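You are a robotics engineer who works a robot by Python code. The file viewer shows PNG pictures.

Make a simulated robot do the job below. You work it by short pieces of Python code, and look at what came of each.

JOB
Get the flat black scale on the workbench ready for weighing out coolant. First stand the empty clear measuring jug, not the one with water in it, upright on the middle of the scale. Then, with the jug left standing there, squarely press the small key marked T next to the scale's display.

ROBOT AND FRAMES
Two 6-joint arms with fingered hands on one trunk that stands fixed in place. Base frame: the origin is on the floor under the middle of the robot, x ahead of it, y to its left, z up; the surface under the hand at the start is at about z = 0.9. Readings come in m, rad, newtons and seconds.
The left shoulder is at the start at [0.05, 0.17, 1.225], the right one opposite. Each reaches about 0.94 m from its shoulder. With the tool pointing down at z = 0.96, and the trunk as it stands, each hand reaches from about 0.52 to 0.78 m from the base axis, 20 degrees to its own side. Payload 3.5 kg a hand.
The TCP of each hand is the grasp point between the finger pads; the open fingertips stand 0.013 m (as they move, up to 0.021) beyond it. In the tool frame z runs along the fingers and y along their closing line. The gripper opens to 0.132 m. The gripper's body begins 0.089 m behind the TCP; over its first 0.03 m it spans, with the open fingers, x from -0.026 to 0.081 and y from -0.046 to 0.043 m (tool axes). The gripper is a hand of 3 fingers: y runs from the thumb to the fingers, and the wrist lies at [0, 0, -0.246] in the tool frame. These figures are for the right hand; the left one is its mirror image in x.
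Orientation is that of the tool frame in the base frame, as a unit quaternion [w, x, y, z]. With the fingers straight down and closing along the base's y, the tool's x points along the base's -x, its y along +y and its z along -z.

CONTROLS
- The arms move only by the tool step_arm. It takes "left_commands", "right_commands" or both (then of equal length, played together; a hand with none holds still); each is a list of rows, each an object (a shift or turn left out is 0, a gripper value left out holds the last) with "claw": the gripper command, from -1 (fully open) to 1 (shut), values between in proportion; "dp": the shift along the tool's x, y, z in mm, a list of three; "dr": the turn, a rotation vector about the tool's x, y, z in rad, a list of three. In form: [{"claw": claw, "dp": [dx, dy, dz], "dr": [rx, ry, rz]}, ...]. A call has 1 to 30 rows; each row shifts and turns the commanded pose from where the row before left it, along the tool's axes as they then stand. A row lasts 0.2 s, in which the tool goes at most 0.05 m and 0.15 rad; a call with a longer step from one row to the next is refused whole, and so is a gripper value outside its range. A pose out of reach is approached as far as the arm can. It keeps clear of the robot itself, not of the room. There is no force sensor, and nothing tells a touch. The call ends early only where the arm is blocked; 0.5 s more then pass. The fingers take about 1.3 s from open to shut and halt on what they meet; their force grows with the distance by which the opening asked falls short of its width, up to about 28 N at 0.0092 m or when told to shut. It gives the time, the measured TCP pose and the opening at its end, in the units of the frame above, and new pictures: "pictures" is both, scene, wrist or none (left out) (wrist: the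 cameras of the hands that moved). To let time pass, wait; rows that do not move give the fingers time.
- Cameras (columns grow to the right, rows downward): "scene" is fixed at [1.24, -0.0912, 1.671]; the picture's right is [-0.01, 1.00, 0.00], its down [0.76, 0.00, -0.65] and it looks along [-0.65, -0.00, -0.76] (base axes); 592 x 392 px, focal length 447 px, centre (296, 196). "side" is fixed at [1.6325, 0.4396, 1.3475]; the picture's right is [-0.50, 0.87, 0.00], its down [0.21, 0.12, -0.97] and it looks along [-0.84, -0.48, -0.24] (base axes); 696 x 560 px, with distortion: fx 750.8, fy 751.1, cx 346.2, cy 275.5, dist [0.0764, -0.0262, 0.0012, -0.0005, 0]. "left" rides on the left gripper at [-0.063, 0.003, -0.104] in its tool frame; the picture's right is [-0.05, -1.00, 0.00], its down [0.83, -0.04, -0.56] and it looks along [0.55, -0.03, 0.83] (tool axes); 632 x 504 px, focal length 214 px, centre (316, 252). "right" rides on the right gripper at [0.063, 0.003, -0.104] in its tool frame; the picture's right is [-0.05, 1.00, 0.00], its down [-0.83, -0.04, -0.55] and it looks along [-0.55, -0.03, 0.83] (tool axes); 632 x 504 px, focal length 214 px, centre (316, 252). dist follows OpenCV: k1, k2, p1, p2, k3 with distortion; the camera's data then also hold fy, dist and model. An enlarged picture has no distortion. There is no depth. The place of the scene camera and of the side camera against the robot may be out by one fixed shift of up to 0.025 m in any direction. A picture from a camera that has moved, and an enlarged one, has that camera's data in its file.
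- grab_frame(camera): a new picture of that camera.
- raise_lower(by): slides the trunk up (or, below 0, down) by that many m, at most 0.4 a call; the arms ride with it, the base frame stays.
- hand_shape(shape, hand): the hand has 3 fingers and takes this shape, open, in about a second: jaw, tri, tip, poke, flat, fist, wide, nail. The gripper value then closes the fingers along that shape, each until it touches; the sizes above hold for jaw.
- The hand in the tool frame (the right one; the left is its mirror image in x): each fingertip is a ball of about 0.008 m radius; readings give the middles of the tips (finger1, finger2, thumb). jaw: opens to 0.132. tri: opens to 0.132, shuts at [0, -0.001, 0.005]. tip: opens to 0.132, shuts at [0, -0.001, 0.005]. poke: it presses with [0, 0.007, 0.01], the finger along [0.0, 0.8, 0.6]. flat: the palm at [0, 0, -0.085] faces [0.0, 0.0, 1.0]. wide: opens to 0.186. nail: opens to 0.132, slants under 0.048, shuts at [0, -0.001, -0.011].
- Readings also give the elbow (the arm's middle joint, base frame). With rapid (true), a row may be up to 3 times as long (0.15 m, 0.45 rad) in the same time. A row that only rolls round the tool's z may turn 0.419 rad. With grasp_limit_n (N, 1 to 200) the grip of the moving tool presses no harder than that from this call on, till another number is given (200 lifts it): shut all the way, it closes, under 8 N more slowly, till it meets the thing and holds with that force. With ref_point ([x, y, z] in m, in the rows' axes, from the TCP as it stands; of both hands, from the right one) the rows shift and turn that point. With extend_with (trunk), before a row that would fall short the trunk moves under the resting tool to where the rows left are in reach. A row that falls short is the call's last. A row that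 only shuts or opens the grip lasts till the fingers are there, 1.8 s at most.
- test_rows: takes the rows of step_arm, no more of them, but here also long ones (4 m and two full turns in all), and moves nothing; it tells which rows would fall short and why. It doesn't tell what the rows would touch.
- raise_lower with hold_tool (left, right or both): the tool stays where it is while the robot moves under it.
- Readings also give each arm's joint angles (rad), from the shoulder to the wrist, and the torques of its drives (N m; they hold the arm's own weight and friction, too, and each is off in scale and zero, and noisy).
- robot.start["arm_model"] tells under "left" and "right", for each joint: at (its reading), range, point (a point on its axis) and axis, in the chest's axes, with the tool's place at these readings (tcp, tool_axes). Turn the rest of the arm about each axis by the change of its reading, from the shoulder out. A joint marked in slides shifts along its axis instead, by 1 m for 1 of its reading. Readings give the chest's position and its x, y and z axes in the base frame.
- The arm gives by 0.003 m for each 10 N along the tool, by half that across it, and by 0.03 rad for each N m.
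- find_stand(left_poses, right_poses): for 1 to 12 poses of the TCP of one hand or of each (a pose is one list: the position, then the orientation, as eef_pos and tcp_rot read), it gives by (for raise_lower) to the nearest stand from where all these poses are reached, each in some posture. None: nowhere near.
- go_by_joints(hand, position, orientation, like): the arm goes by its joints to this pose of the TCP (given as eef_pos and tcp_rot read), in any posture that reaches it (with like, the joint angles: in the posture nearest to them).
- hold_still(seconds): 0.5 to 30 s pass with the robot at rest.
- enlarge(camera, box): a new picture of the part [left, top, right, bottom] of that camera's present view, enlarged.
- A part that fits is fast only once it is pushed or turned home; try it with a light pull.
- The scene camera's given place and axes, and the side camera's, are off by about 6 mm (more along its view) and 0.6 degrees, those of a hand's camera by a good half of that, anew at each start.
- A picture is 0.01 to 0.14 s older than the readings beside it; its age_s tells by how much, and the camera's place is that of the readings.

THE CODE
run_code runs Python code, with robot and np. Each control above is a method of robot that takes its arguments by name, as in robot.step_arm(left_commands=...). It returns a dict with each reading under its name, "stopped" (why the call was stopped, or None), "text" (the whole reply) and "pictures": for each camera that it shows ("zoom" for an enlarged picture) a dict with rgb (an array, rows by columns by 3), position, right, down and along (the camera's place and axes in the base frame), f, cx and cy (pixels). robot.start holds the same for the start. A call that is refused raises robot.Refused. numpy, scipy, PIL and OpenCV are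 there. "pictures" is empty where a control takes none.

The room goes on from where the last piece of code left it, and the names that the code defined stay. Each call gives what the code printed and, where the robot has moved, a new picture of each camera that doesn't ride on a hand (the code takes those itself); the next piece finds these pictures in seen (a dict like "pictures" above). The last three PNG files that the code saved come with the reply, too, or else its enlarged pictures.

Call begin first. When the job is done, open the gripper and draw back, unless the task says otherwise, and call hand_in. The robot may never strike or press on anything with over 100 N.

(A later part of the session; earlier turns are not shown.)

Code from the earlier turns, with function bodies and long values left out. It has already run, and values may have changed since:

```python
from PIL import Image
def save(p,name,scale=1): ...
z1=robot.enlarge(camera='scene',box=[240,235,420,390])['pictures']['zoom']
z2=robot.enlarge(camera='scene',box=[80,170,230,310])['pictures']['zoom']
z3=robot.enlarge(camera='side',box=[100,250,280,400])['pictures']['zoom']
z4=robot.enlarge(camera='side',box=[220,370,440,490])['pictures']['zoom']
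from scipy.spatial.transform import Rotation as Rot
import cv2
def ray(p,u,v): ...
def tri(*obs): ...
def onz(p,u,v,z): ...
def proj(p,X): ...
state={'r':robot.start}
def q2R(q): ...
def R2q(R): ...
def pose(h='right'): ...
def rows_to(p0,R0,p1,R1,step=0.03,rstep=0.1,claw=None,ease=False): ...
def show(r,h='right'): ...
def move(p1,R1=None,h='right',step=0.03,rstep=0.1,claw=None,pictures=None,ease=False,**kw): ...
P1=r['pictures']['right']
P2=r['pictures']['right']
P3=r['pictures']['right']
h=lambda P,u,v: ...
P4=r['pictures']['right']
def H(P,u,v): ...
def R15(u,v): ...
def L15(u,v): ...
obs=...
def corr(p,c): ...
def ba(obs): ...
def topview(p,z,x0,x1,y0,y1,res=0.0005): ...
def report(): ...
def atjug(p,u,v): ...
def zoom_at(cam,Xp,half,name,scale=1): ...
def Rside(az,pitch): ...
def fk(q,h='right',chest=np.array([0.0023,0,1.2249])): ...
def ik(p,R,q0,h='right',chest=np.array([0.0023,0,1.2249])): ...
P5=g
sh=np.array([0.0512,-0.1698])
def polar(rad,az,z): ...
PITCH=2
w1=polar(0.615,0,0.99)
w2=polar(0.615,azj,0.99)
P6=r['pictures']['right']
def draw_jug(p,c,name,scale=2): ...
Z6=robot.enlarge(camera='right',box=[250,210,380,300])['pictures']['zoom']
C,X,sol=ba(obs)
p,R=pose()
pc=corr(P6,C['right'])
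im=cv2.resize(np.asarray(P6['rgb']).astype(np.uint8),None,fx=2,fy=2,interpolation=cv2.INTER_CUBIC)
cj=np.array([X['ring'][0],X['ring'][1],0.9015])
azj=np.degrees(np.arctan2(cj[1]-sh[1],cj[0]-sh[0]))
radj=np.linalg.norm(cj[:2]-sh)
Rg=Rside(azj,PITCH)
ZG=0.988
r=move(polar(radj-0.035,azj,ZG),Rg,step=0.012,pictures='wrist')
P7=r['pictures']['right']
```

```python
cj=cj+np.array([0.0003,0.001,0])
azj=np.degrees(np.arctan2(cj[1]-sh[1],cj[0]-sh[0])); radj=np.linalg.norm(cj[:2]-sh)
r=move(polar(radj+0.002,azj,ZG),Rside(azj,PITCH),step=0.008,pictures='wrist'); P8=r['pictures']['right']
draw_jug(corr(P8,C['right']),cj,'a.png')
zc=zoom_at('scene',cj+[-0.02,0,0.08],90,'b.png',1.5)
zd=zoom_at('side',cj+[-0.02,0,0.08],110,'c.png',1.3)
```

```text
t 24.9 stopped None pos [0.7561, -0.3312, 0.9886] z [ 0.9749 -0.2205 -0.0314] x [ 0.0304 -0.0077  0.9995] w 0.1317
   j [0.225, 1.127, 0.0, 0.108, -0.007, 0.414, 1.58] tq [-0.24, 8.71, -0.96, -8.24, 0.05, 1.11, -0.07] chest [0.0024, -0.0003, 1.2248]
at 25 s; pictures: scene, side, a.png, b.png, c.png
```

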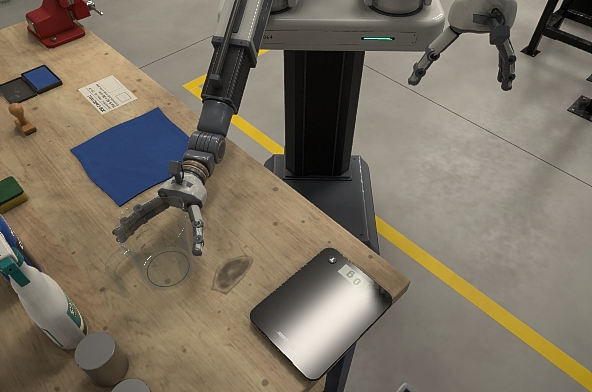

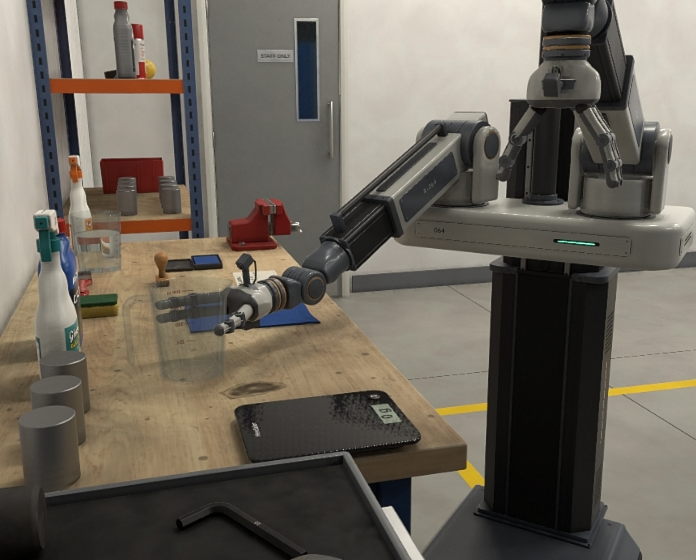

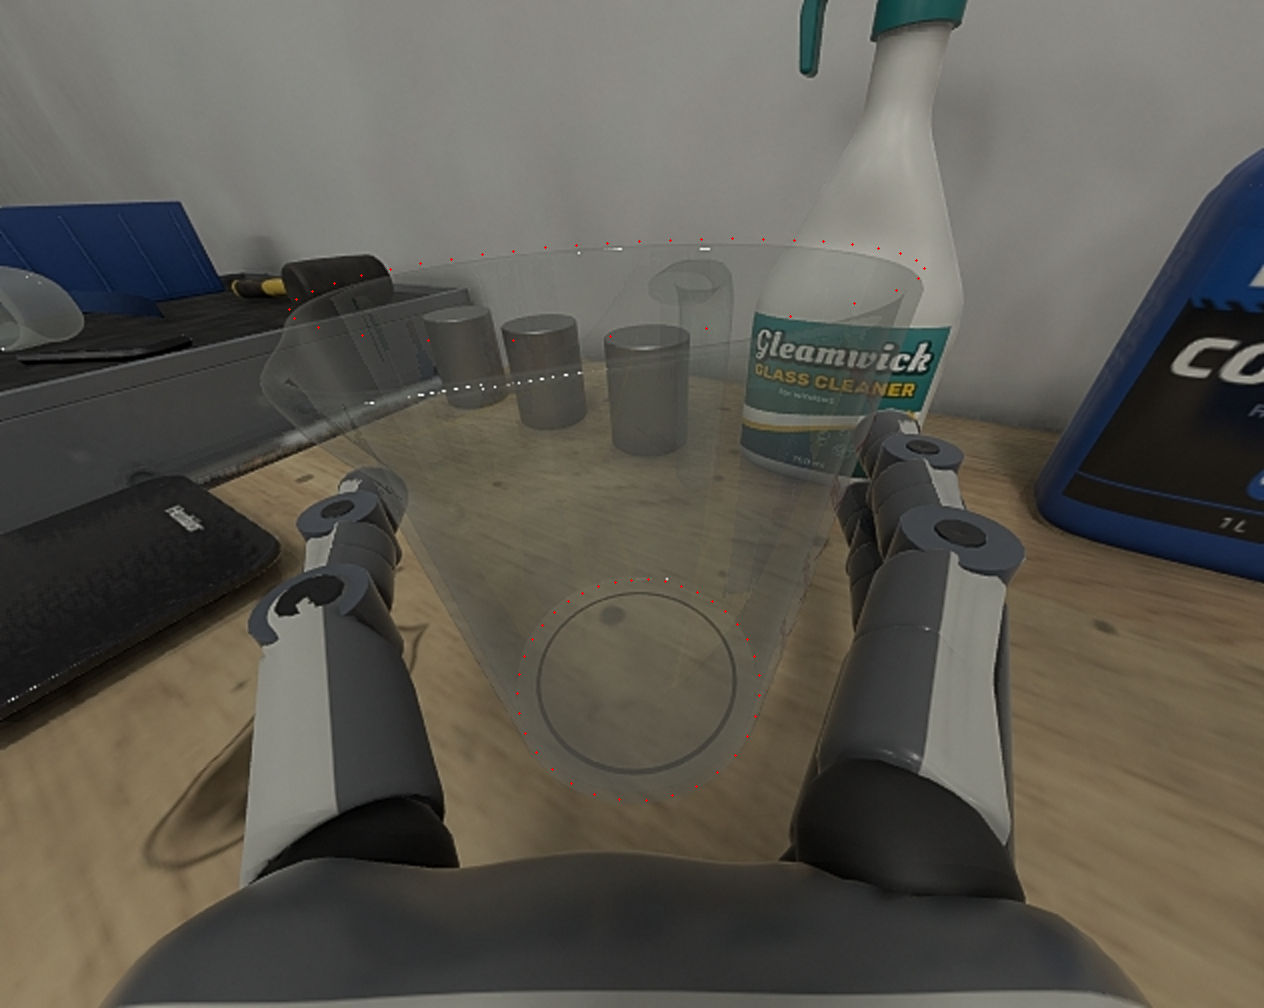

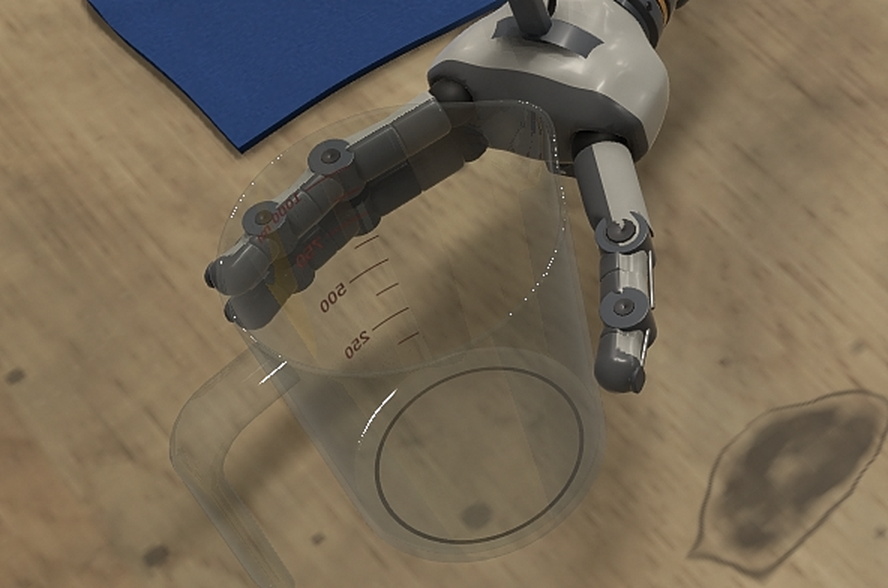

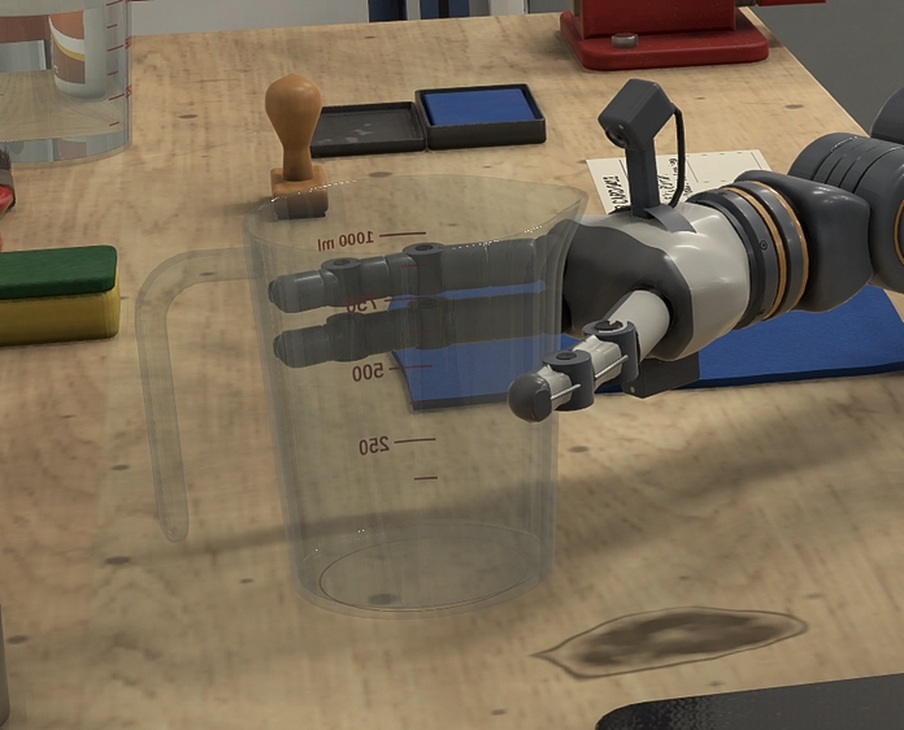

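```python
r=robot.step_arm(right_commands=[{'claw':1},{},{},{}],grasp_limit_n=7,pictures='wrist'); state['r']=r; show(r); print(r['right_fingertips']); print(r['text'][-300:])
P9=r['pictures']['right']
draw_jug(corr(P9,C['right']),cj,'a.png')
zc=zoom_at('scene',cj+[-0.02,0,0.08],90,'b.png',1.5)
zd=zoom_at('side',cj+[-0.02,0,0.08],110,'c.png',1.3)
```

```text
t 26.8 stopped None pos [0.7558, -0.3309, 0.9885] z [ 0.9749 -0.2205 -0.0314] x [ 0.0304 -0.0077  0.9995] w 0.1075
   j [0.225, 1.127, 0.0, 0.108, -0.007, 0.414, 1.578] tq [-0.12, 8.6, -0.93, -8.39, 0.05, 1.25, -0.05] chest [0.0023, -0.0003, 1.2248]
[[0.0118, 0.0619, 0.0052], [-0.0119, 0.0608, 0.0064], [0.0001, -0.0639, 0.0038]]
6, -0.93, -8.39, 0.05, 1.25, -0.05]
right_elbow: [0.4268, -0.2539, 1.0428]
right joints allow a turn about the tool's z of: [1.396, -4.538]
trunk travel left (down, up): [-0.71, 0.0]
chest position: [0.0023, -0.0003, 1.2248]
chest axes: [[1.0, 0.0, -0.001], [0.0, 1.0, 0.0001], [0.001, -0.0001, 1.0]]
at 27 s; pictures: scene, side, a.png, b.png, c.png
```

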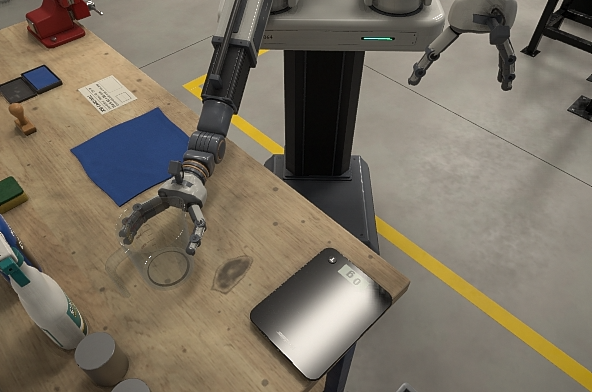

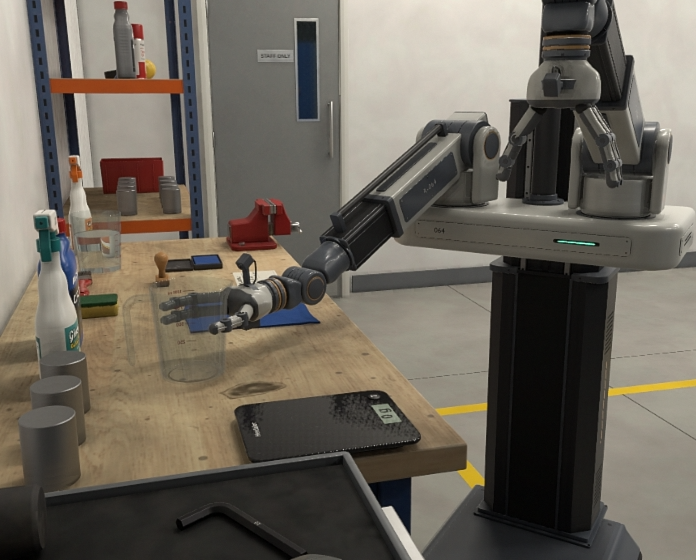

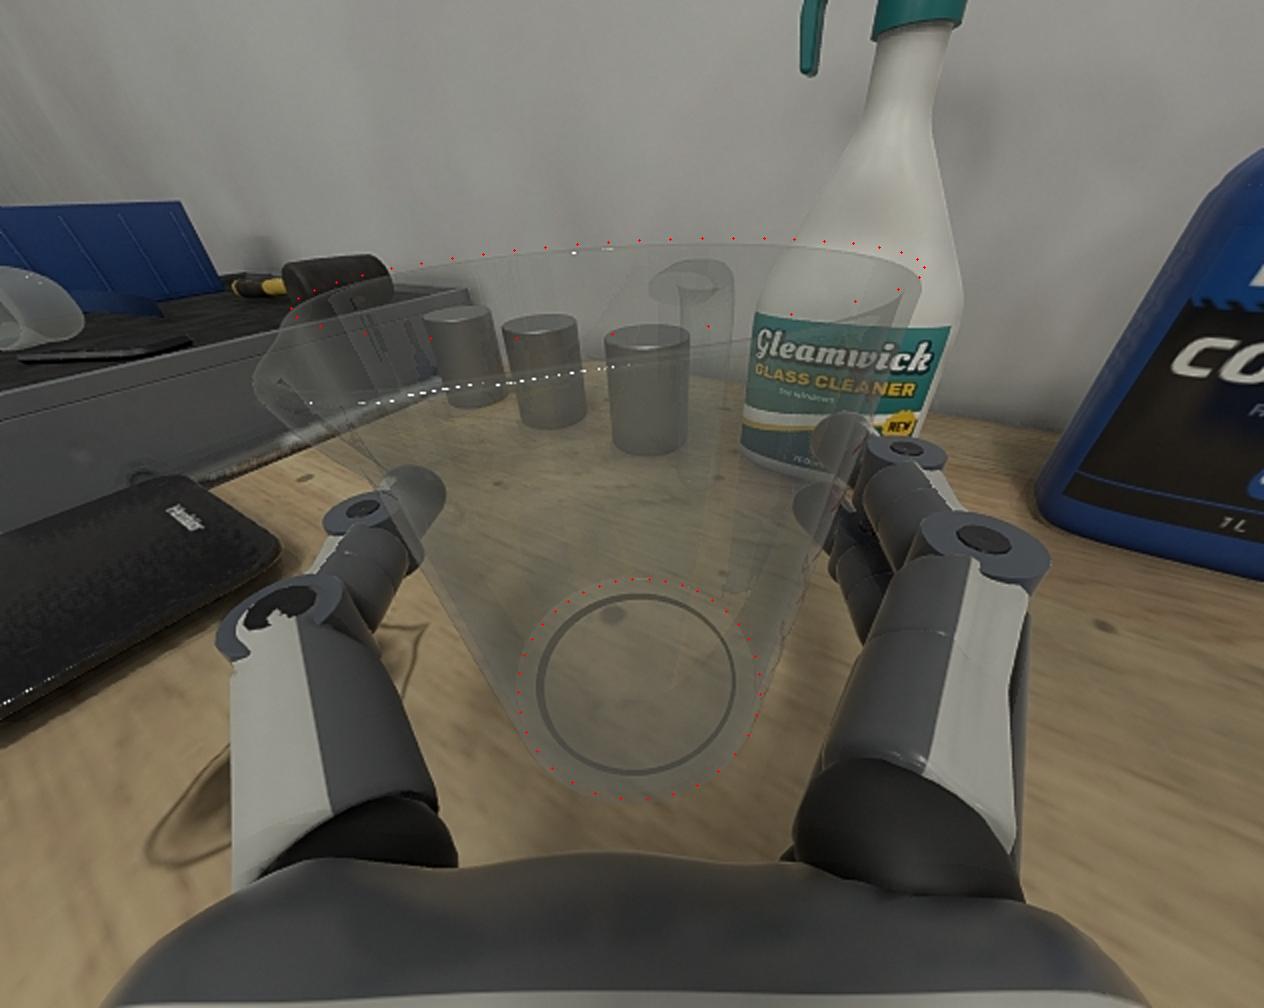

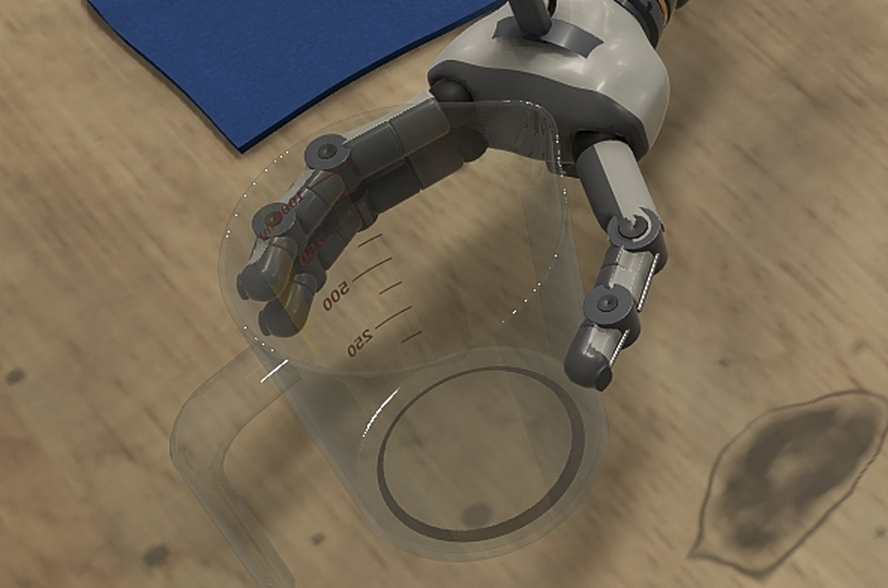

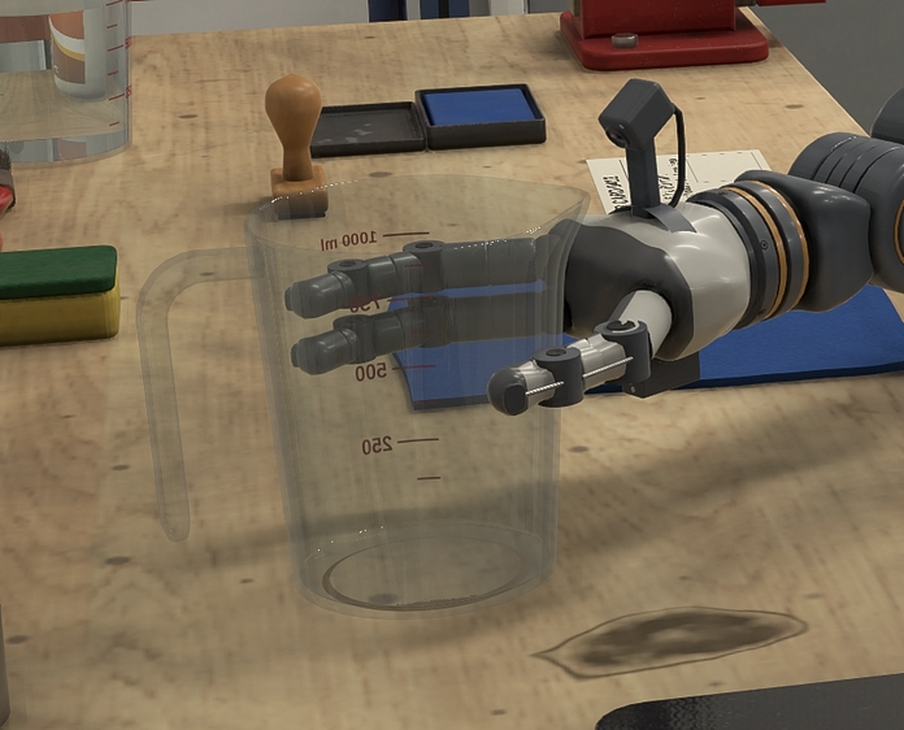

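```python
r=robot.step_arm(right_commands=[{'claw':1},{},{}],grasp_limit_n=12); state['r']=r; show(r); print(r['right_fingertips'])
pg,Rg=pose()
r=move(pg+[0,0,0.055],Rg,step=0.01,ease=True,pictures='wrist'); print(r['right_fingertips'])
P10=r['pictures']['right']; p,R=pose()
draw_jug(corr(P10,C['right']),cj+p-pg,'a.png')
zd=zoom_at('side',cj+[-0.02,0,0.11],110,'c.png',1.3)
```

```text
t 27.5 stopped None pos [0.7558, -0.3311, 0.9885] z [ 0.9748 -0.2206 -0.0328] x [ 0.0319 -0.0078  0.9995] w 0.1065
   j [0.225, 1.126, 0.0, 0.108, -0.009, 0.414, 1.58] tq [-0.21, 8.55, -1.03, -8.65, -0.08, 1.36, 0.03] chest [0.0023, -0.0003, 1.2248]
[[0.0119, 0.061, 0.0054], [-0.0128, 0.0599, 0.0057], [-0.0001, -0.0624, 0.0039]]
t 29.8 stopped None pos [0.7557, -0.3296, 1.0451] z [ 0.9748 -0.2206 -0.0328] x [ 0.0319 -0.0078  0.9995] w 0.106
   j [0.223, 1.227, 0.0, 0.086, -0.007, 0.312, 1.578] tq [0.1, 9.49, -1.04, -6.2, -0.03, 1.65, 0.01] chest [0.0024, -0.0003, 1.2248]
[[0.0119, 0.061, 0.0054], [-0.0128, 0.0599, 0.0057], [-0.0001, -0.0624, 0.0039]]
at 30 s; pictures: scene, side, a.png, c.png
```

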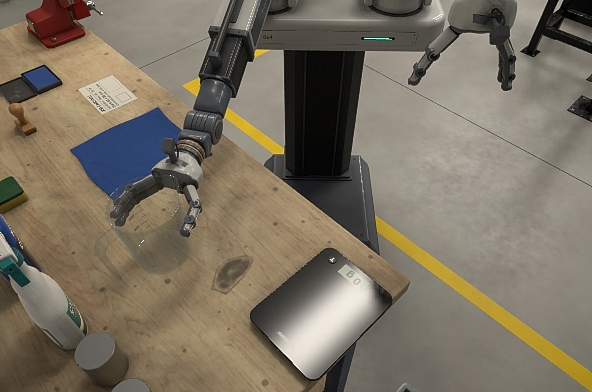

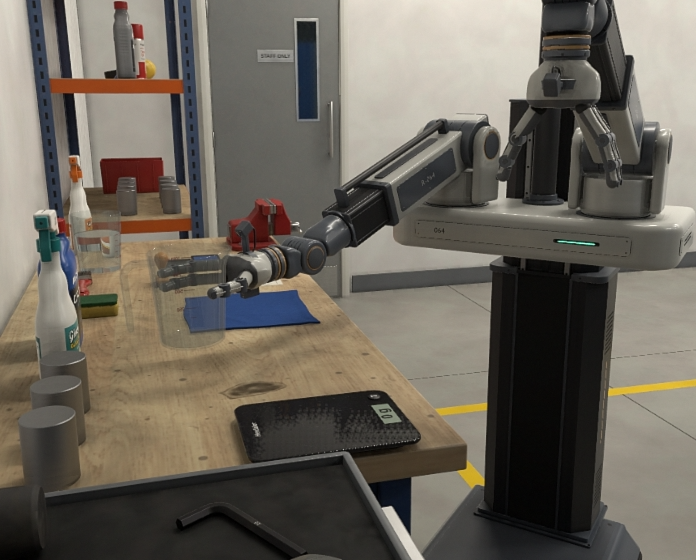

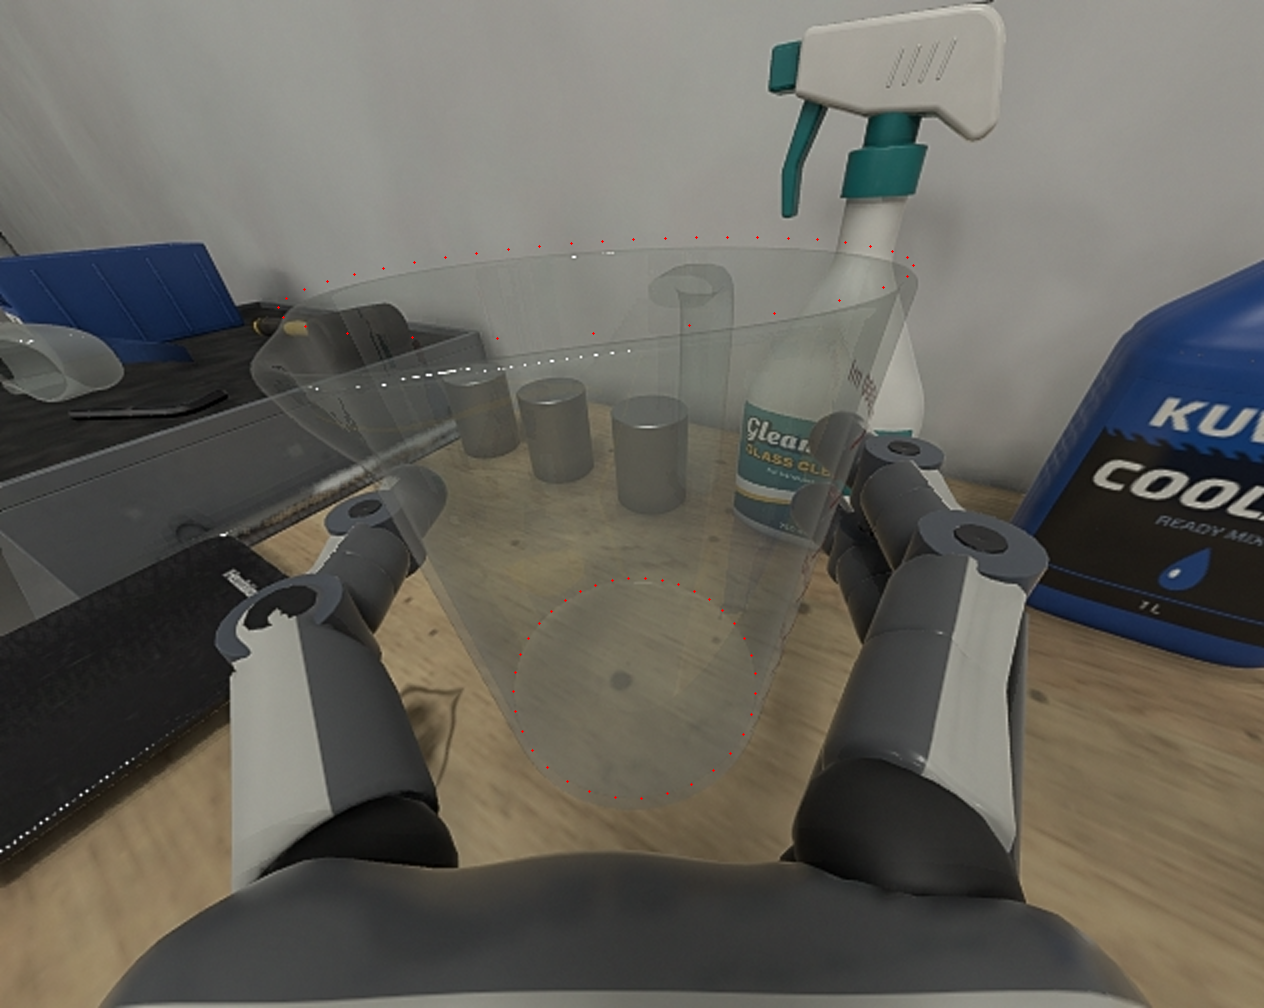

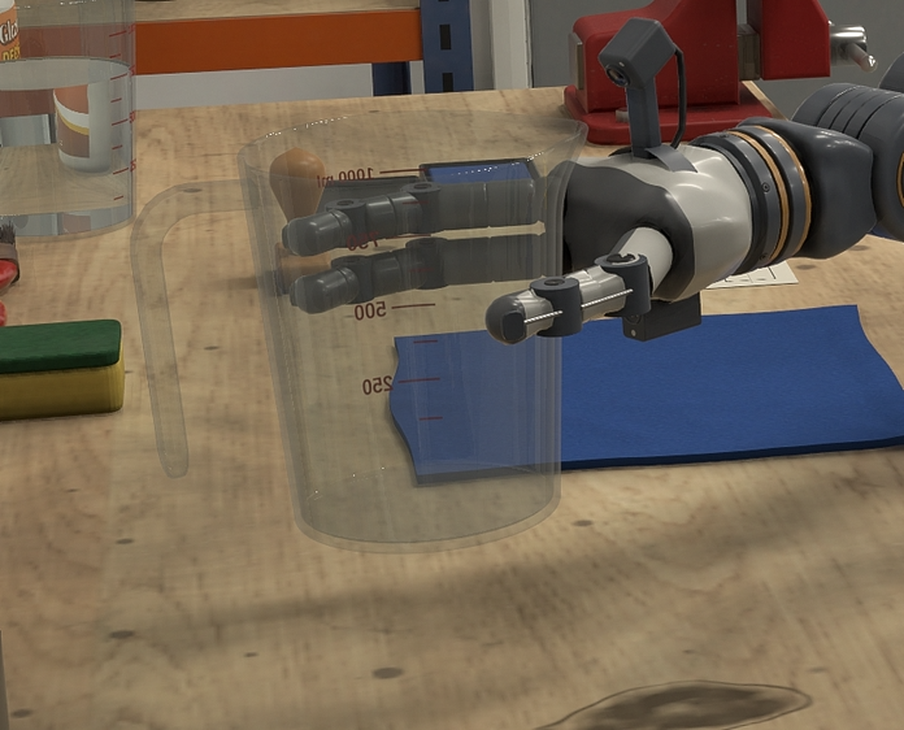

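```python
cr=lambda P:corr(P,C['right'])
print('cart corner',tri((cr(P5),386/2,458/2),(cr(P3),778/2,689/2),(corr(z4,C['side']),400,352)))
print('cart corner2',tri((cr(P5),675/2,338/2),(cr(P3),515/2,829/2)))
zs=0.9206
t1=topview(cr(P4),zs,0.68,1.0,-0.2,0.14);t2=topview(corr(z1,C['scene']),zs,0.68,1.0,-0.2,0.14)
# scale axes from the display's corners
ul=(X['d2']-X['d1']+X['d3']-X['d4'])[:2]; uw=(X['d4']-X['d1']+X['d3']-X['d2'])[:2]; uw/=np.linalg.norm(uw); ul=np.array([uw[1],-uw[0]]); print(ul,uw)
cs0=np.array([0.8417,-0.0313])
for t in (t1,t2):
    f=lambda P:(int(round((P[1]+0.2)/0.0005)),int(round((P[0]-0.68)/0.0005)))
    pts=[cs0+a*0.112*ul+b*0.084*uw for a,b in((1,1),(1,-1),(-1,-1),(-1,1))]
    for i in range(4): cv2.line(t,f(pts[i]),f(pts[(i+1)%4]),(255,0,0),1)
    cv2.circle(t,f(cs0),98,(0,255,0),1); cv2.circle(t,f(X['T']),3,(255,0,0),1)
Image.fromarray(np.hstack([t1,t2])).save('a.png')
```

```text
cart corner (array([0.9906, 0.0877, 0.969 ]), array([0.002 , 0.0019, 0.0004]))
cart corner2 (array([ 1.3196, -0.2324,  0.9671]), array([0.0029, 0.0029]))
[ 0.704  -0.7102] [0.7102 0.704 ]
at 30 s; pictures: a.png
```

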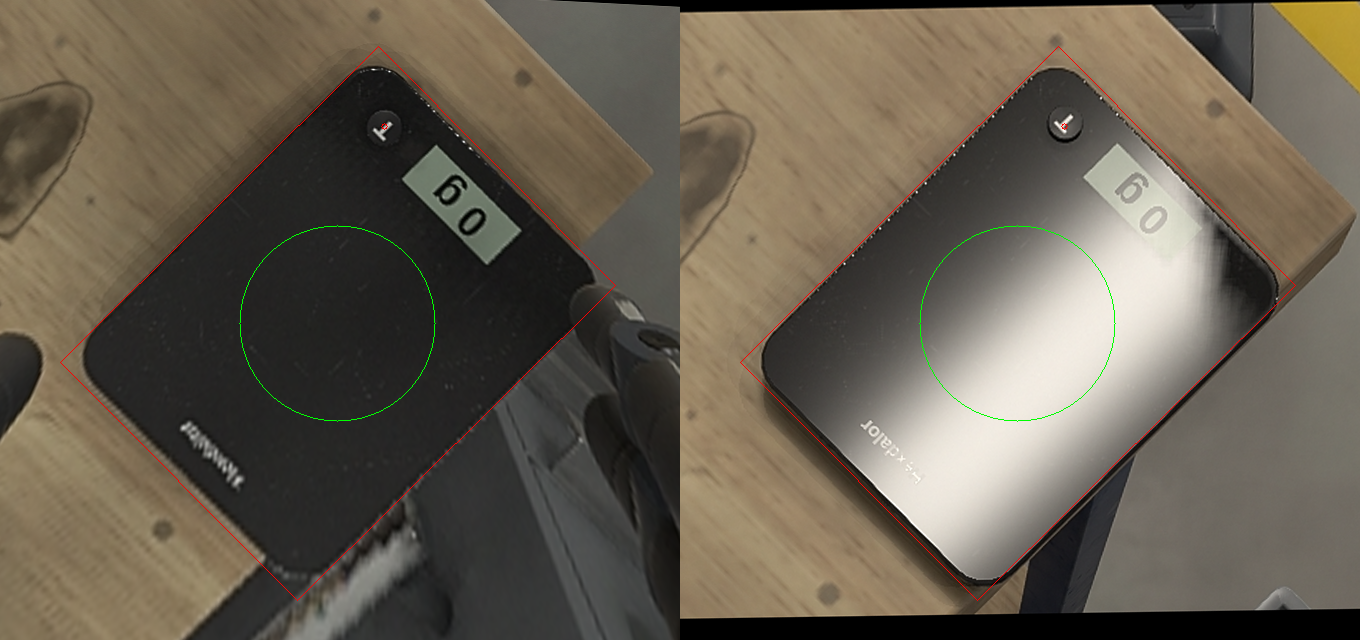

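```python
cs=np.r_[cs0+0.004*ul,0.9206]
jt=Rg.inv().apply(cj-pg); print('jug base in tool',jt)
Rp=Rot.from_euler('z',20,degrees=True)*Rg
pp=cs-Rp.apply(jt); print(pp, ik(pp,Rp,[-0.16,1.2,0,0.18,0,0.3,1.57]))
r=move(pp+[0,0,0.037],Rp,step=0.025,ease=True,pictures='wrist'); print(r['right_fingertips'])
P11=r['pictures']['right']; p,R=pose()
draw_jug(cr(P11),p+R.apply(jt),'a.png')
zd=zoom_at('side',cs+[-0.02,0,0.09],150,'c.png',1.3)
```

```text
jug base in tool [-0.087  -0.0015  0.0017]
[ 0.8459 -0.0355  1.0076] (array([-0.1856,  1.2108,  0.    ,  0.1781,  0.1826,  0.3313,  1.4008]), np.float64(5.2001403911429416e-09))
t 34.5 stopped None pos [0.8471, -0.0363, 1.0431] z [ 0.992   0.1213 -0.0339] x [0.0339 0.0021 0.9994] w 0.1061
   j [-0.185, 1.276, 0.0, 0.168, 0.244, 0.269, 1.34] tq [-0.4, 10.8, -0.96, -5.77, 0.0, 1.69, -0.05] chest [0.0026, 0.0001, 1.2248]
[[0.0119, 0.061, 0.0054], [-0.0128, 0.0599, 0.0057], [-0.0001, -0.0624, 0.0039]]
at 34 s; pictures: scene, side, a.png, c.png
```

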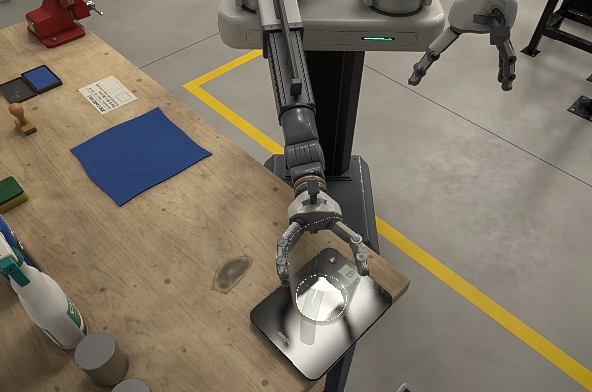

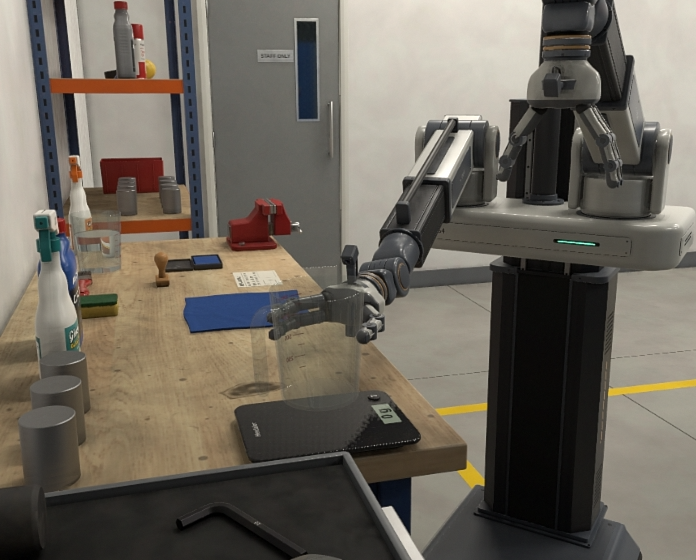

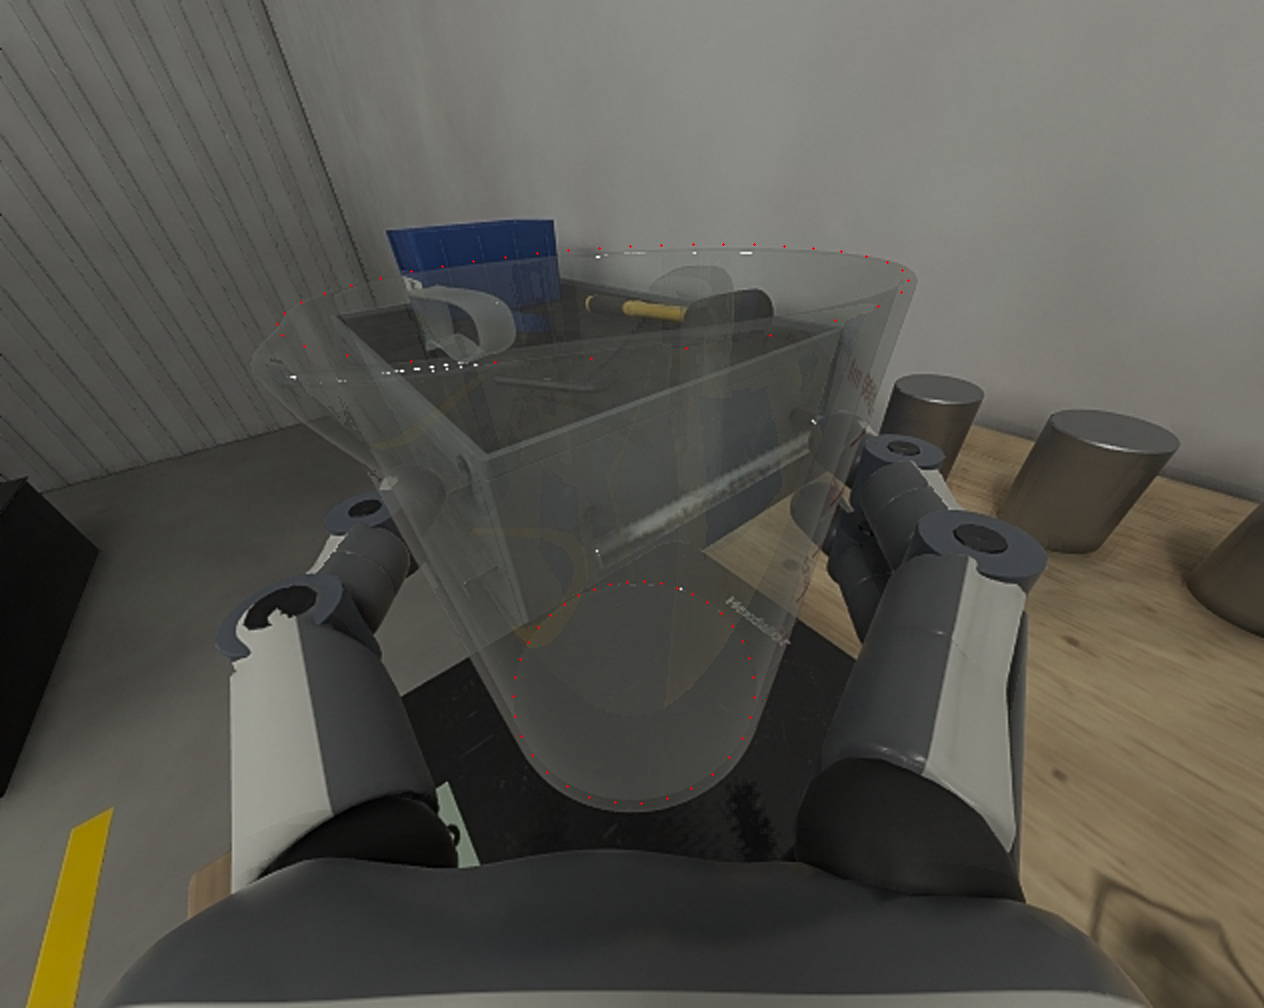

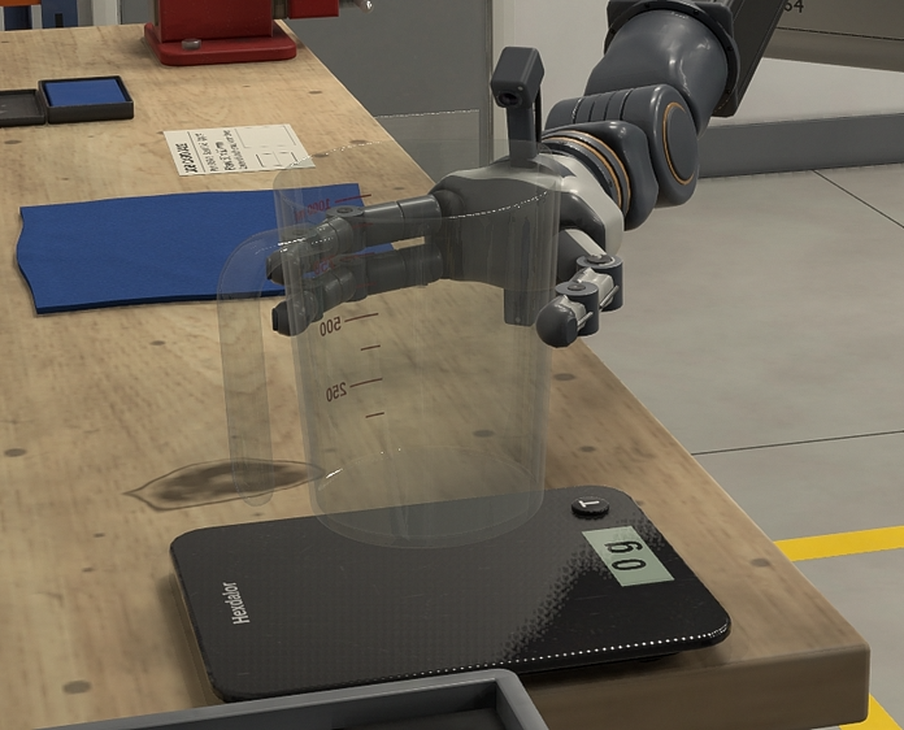

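```python
r=move(pp+[0,0,0.005],Rp,step=0.008,ease=True)
zd=zoom_at('side',cs+[-0.02,0.02,0.02],100,'a.png',1.3)
r=robot.step_arm(right_commands=[{'dp':[-1.5,0,0]},{'dp':[-1.5,0,0]},{}]); state['r']=r; show(r)
zd=zoom_at('side',cs+[-0.02,0.02,0.02],100,'b.png',1.3)
```

```text
t 36.2 stopped None pos [0.848, -0.0365, 1.0128] z [ 0.9918  0.1242 -0.0296] x [0.0296 0.0018 0.9996] w 0.1061
   j [-0.185, 1.223, 0.0, 0.176, 0.187, 0.325, 1.398] tq [-0.51, 10.93, -0.86, -6.95, -0.01, 1.56, -0.06] chest [0.0026, 0.0001, 1.2248]
t 36.9 stopped None pos [0.8472, -0.0364, 1.0106] z [ 0.9912  0.1284 -0.0324] x [0.0325 0.0007 0.9995] w 0.1061
   j [-0.185, 1.22, 0.0, 0.178, 0.187, 0.326, 1.398] tq [-0.15, 10.82, -0.88, -6.96, -0.05, 1.65, 0.03] chest [0.0026, 0.0001, 1.2248]
at 37 s; pictures: scene, side, a.png, b.png
```

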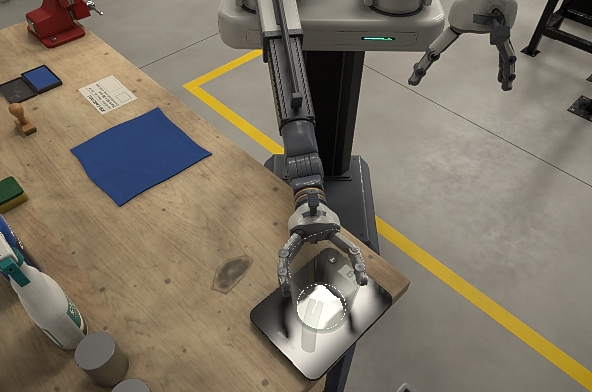

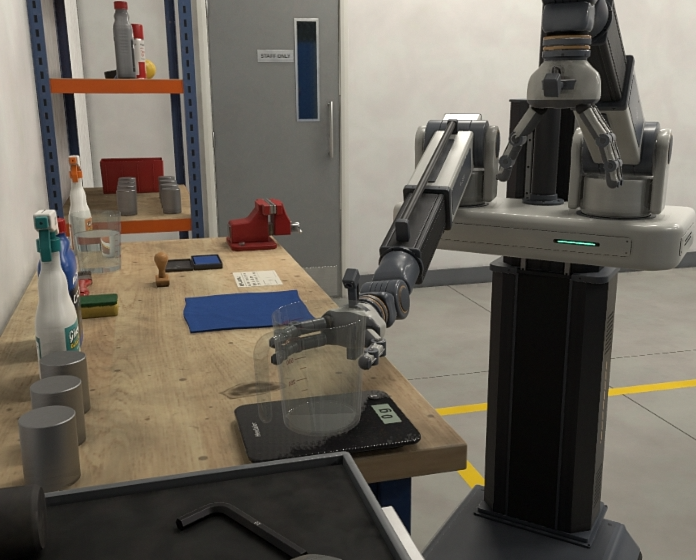

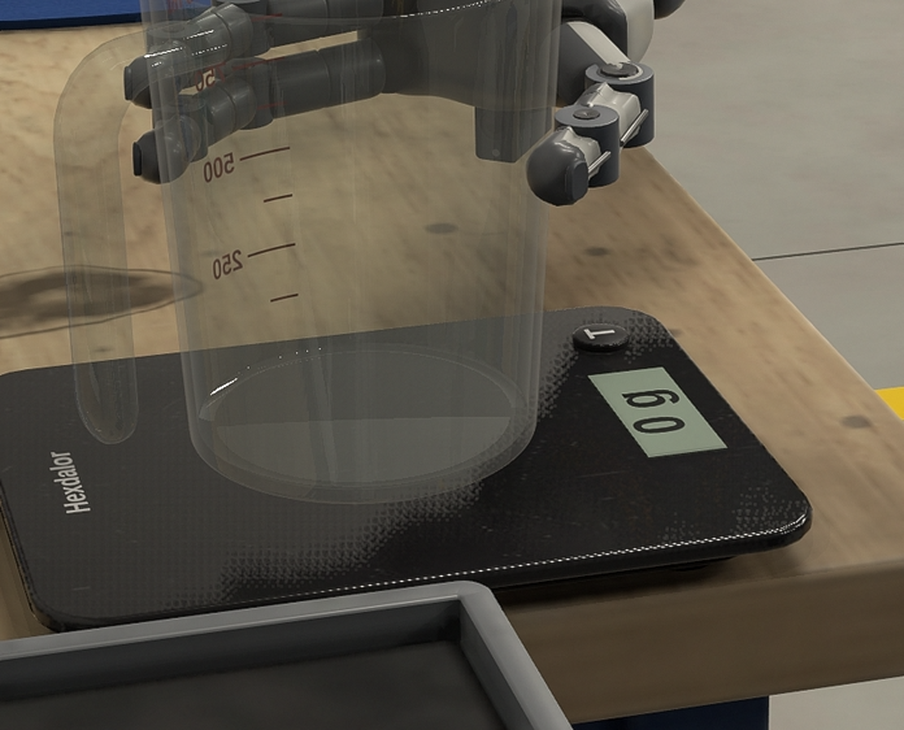

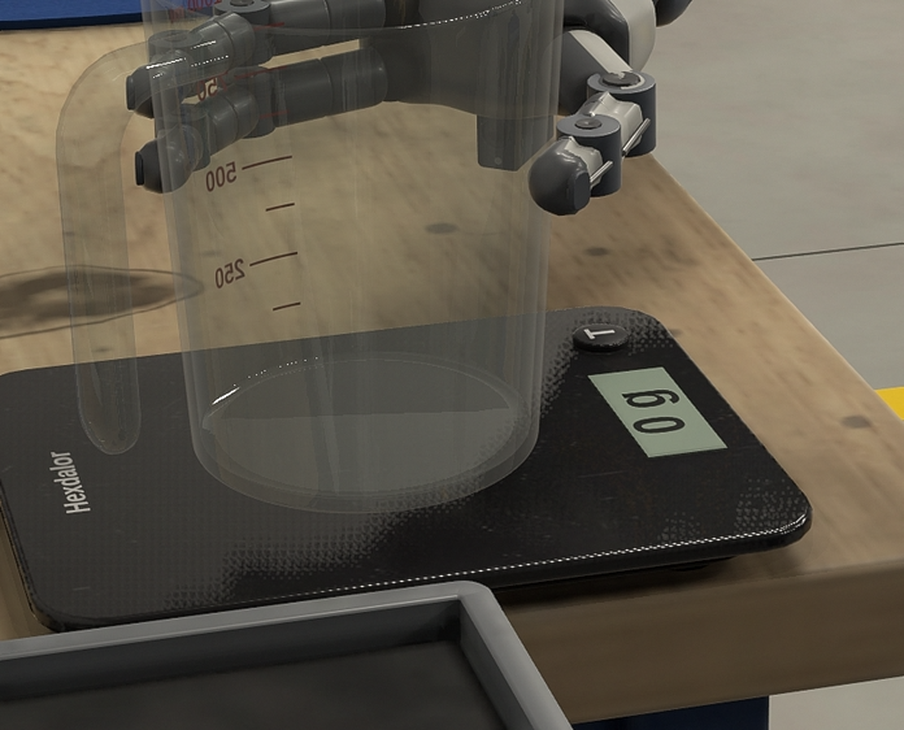

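```python
r=robot.step_arm(right_commands=[{'dp':[-1,0,-0.7]},{'dp':[-1,0,-0.7]},{},{}]); state['r']=r; show(r)
zd=zoom_at('side',cs+[-0.02,0.02,0.02],100,'b.png',1.3)
```

```text
t 37.8 stopped None pos [0.8457, -0.037, 1.0095] z [ 0.9915  0.1256 -0.0324] x [0.0326 0.0006 0.9995] w 0.1061
   j [-0.185, 1.216, 0.0, 0.176, 0.183, 0.33, 1.401] tq [-0.09, 10.92, -0.92, -6.69, -0.06, 1.63, 0.02] chest [0.0025, 0.0001, 1.2248]
at 38 s; pictures: scene, side, b.png
```

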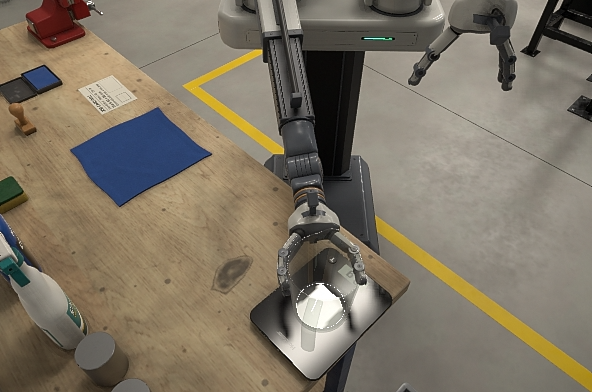

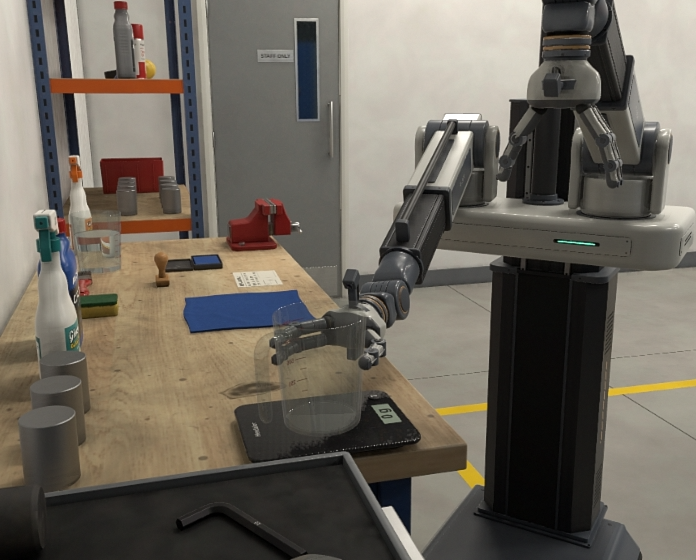

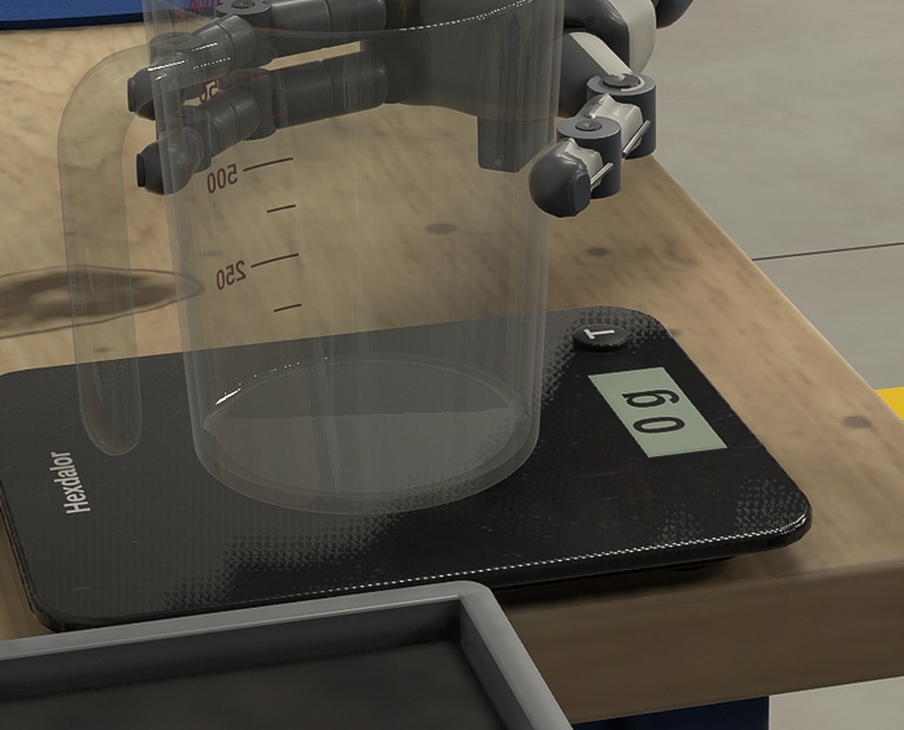

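```python
r=robot.step_arm(right_commands=[{'dp':[-1,0,0]},{'dp':[-1,0,0]},{},{}]); state['r']=r; show(r)
zd=zoom_at('side',cs+[-0.02,0.02,0.02],100,'b.png',1.3)
```

```text
t 38.7 stopped None pos [0.8455, -0.0362, 1.0068] z [ 0.9915  0.127  -0.0296] x [0.0296 0.0019 0.9996] w 0.1061
   j [-0.185, 1.213, 0.0, 0.178, 0.182, 0.335, 1.403] tq [-0.23, 9.6, -0.89, -6.26, -0.02, 1.19, -0.04] chest [0.0023, 0.0001, 1.2249]
at 39 s; pictures: scene, side, b.png
```

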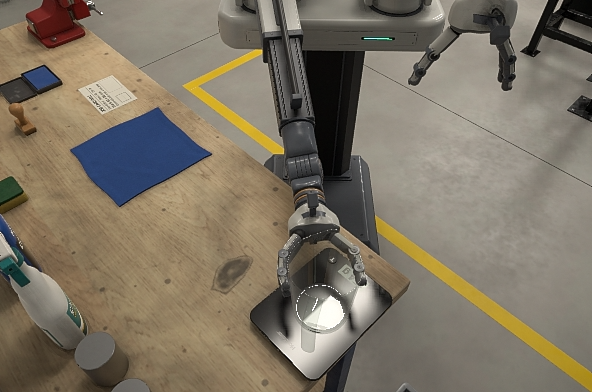

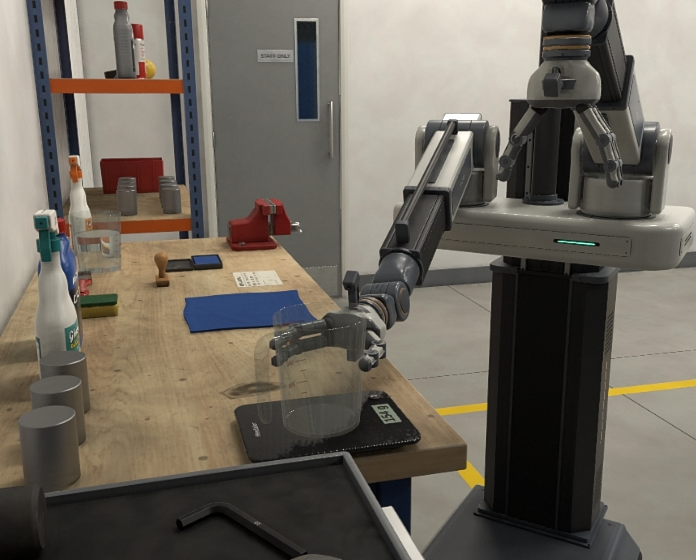

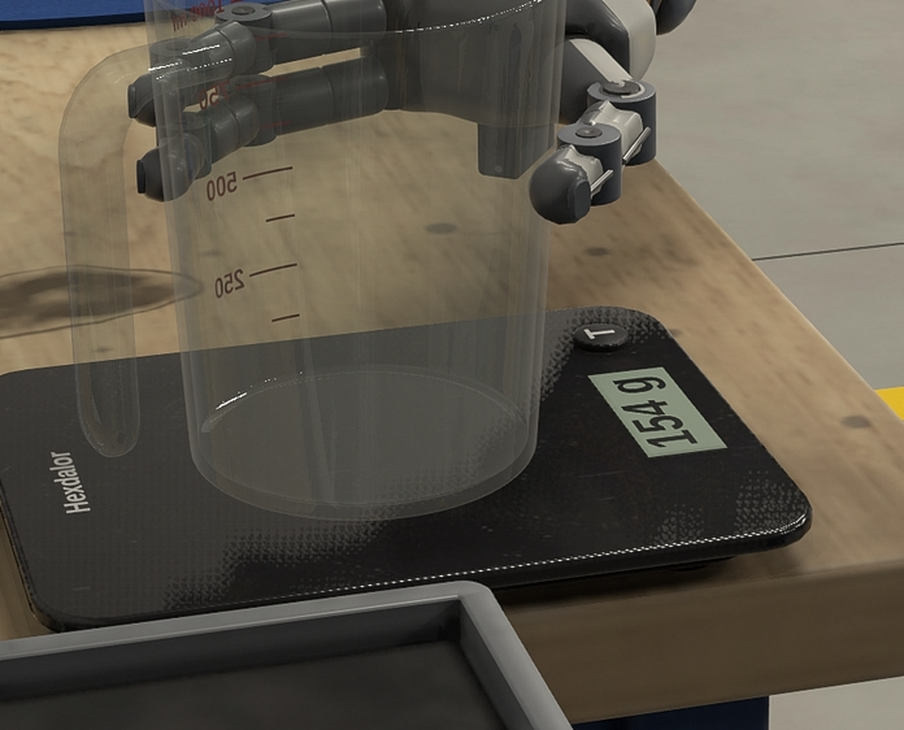

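```python
r=robot.step_arm(right_commands=[{'claw':-0.7},{'claw':-0.85},{'claw':-1},{},{}],pictures='wrist'); state['r']=r; show(r); print(r['right_fingertips'])
P12=r['pictures']['right']; draw_jug(cr(P12),cs,'a.png')
zd=zoom_at('side',cs+[-0.02,0.02,0.06],130,'b.png',1.3)
```

```text
t 40.9 stopped None pos [0.8456, -0.0362, 1.0066] z [ 0.9918  0.1242 -0.0296] x [0.0296 0.0018 0.9996] w 0.1317
   j [-0.185, 1.213, 0.0, 0.178, 0.182, 0.333, 1.403] tq [-0.15, 9.89, -0.95, -6.26, -0.03, 1.18, 0.0] chest [0.0024, 0.0001, 1.2248]
[[0.0124, 0.0732, 0.0055], [-0.0114, 0.0742, 0.0052], [0.0006, -0.075, 0.0044]]
at 41 s; pictures: scene, side, a.png, b.png
```

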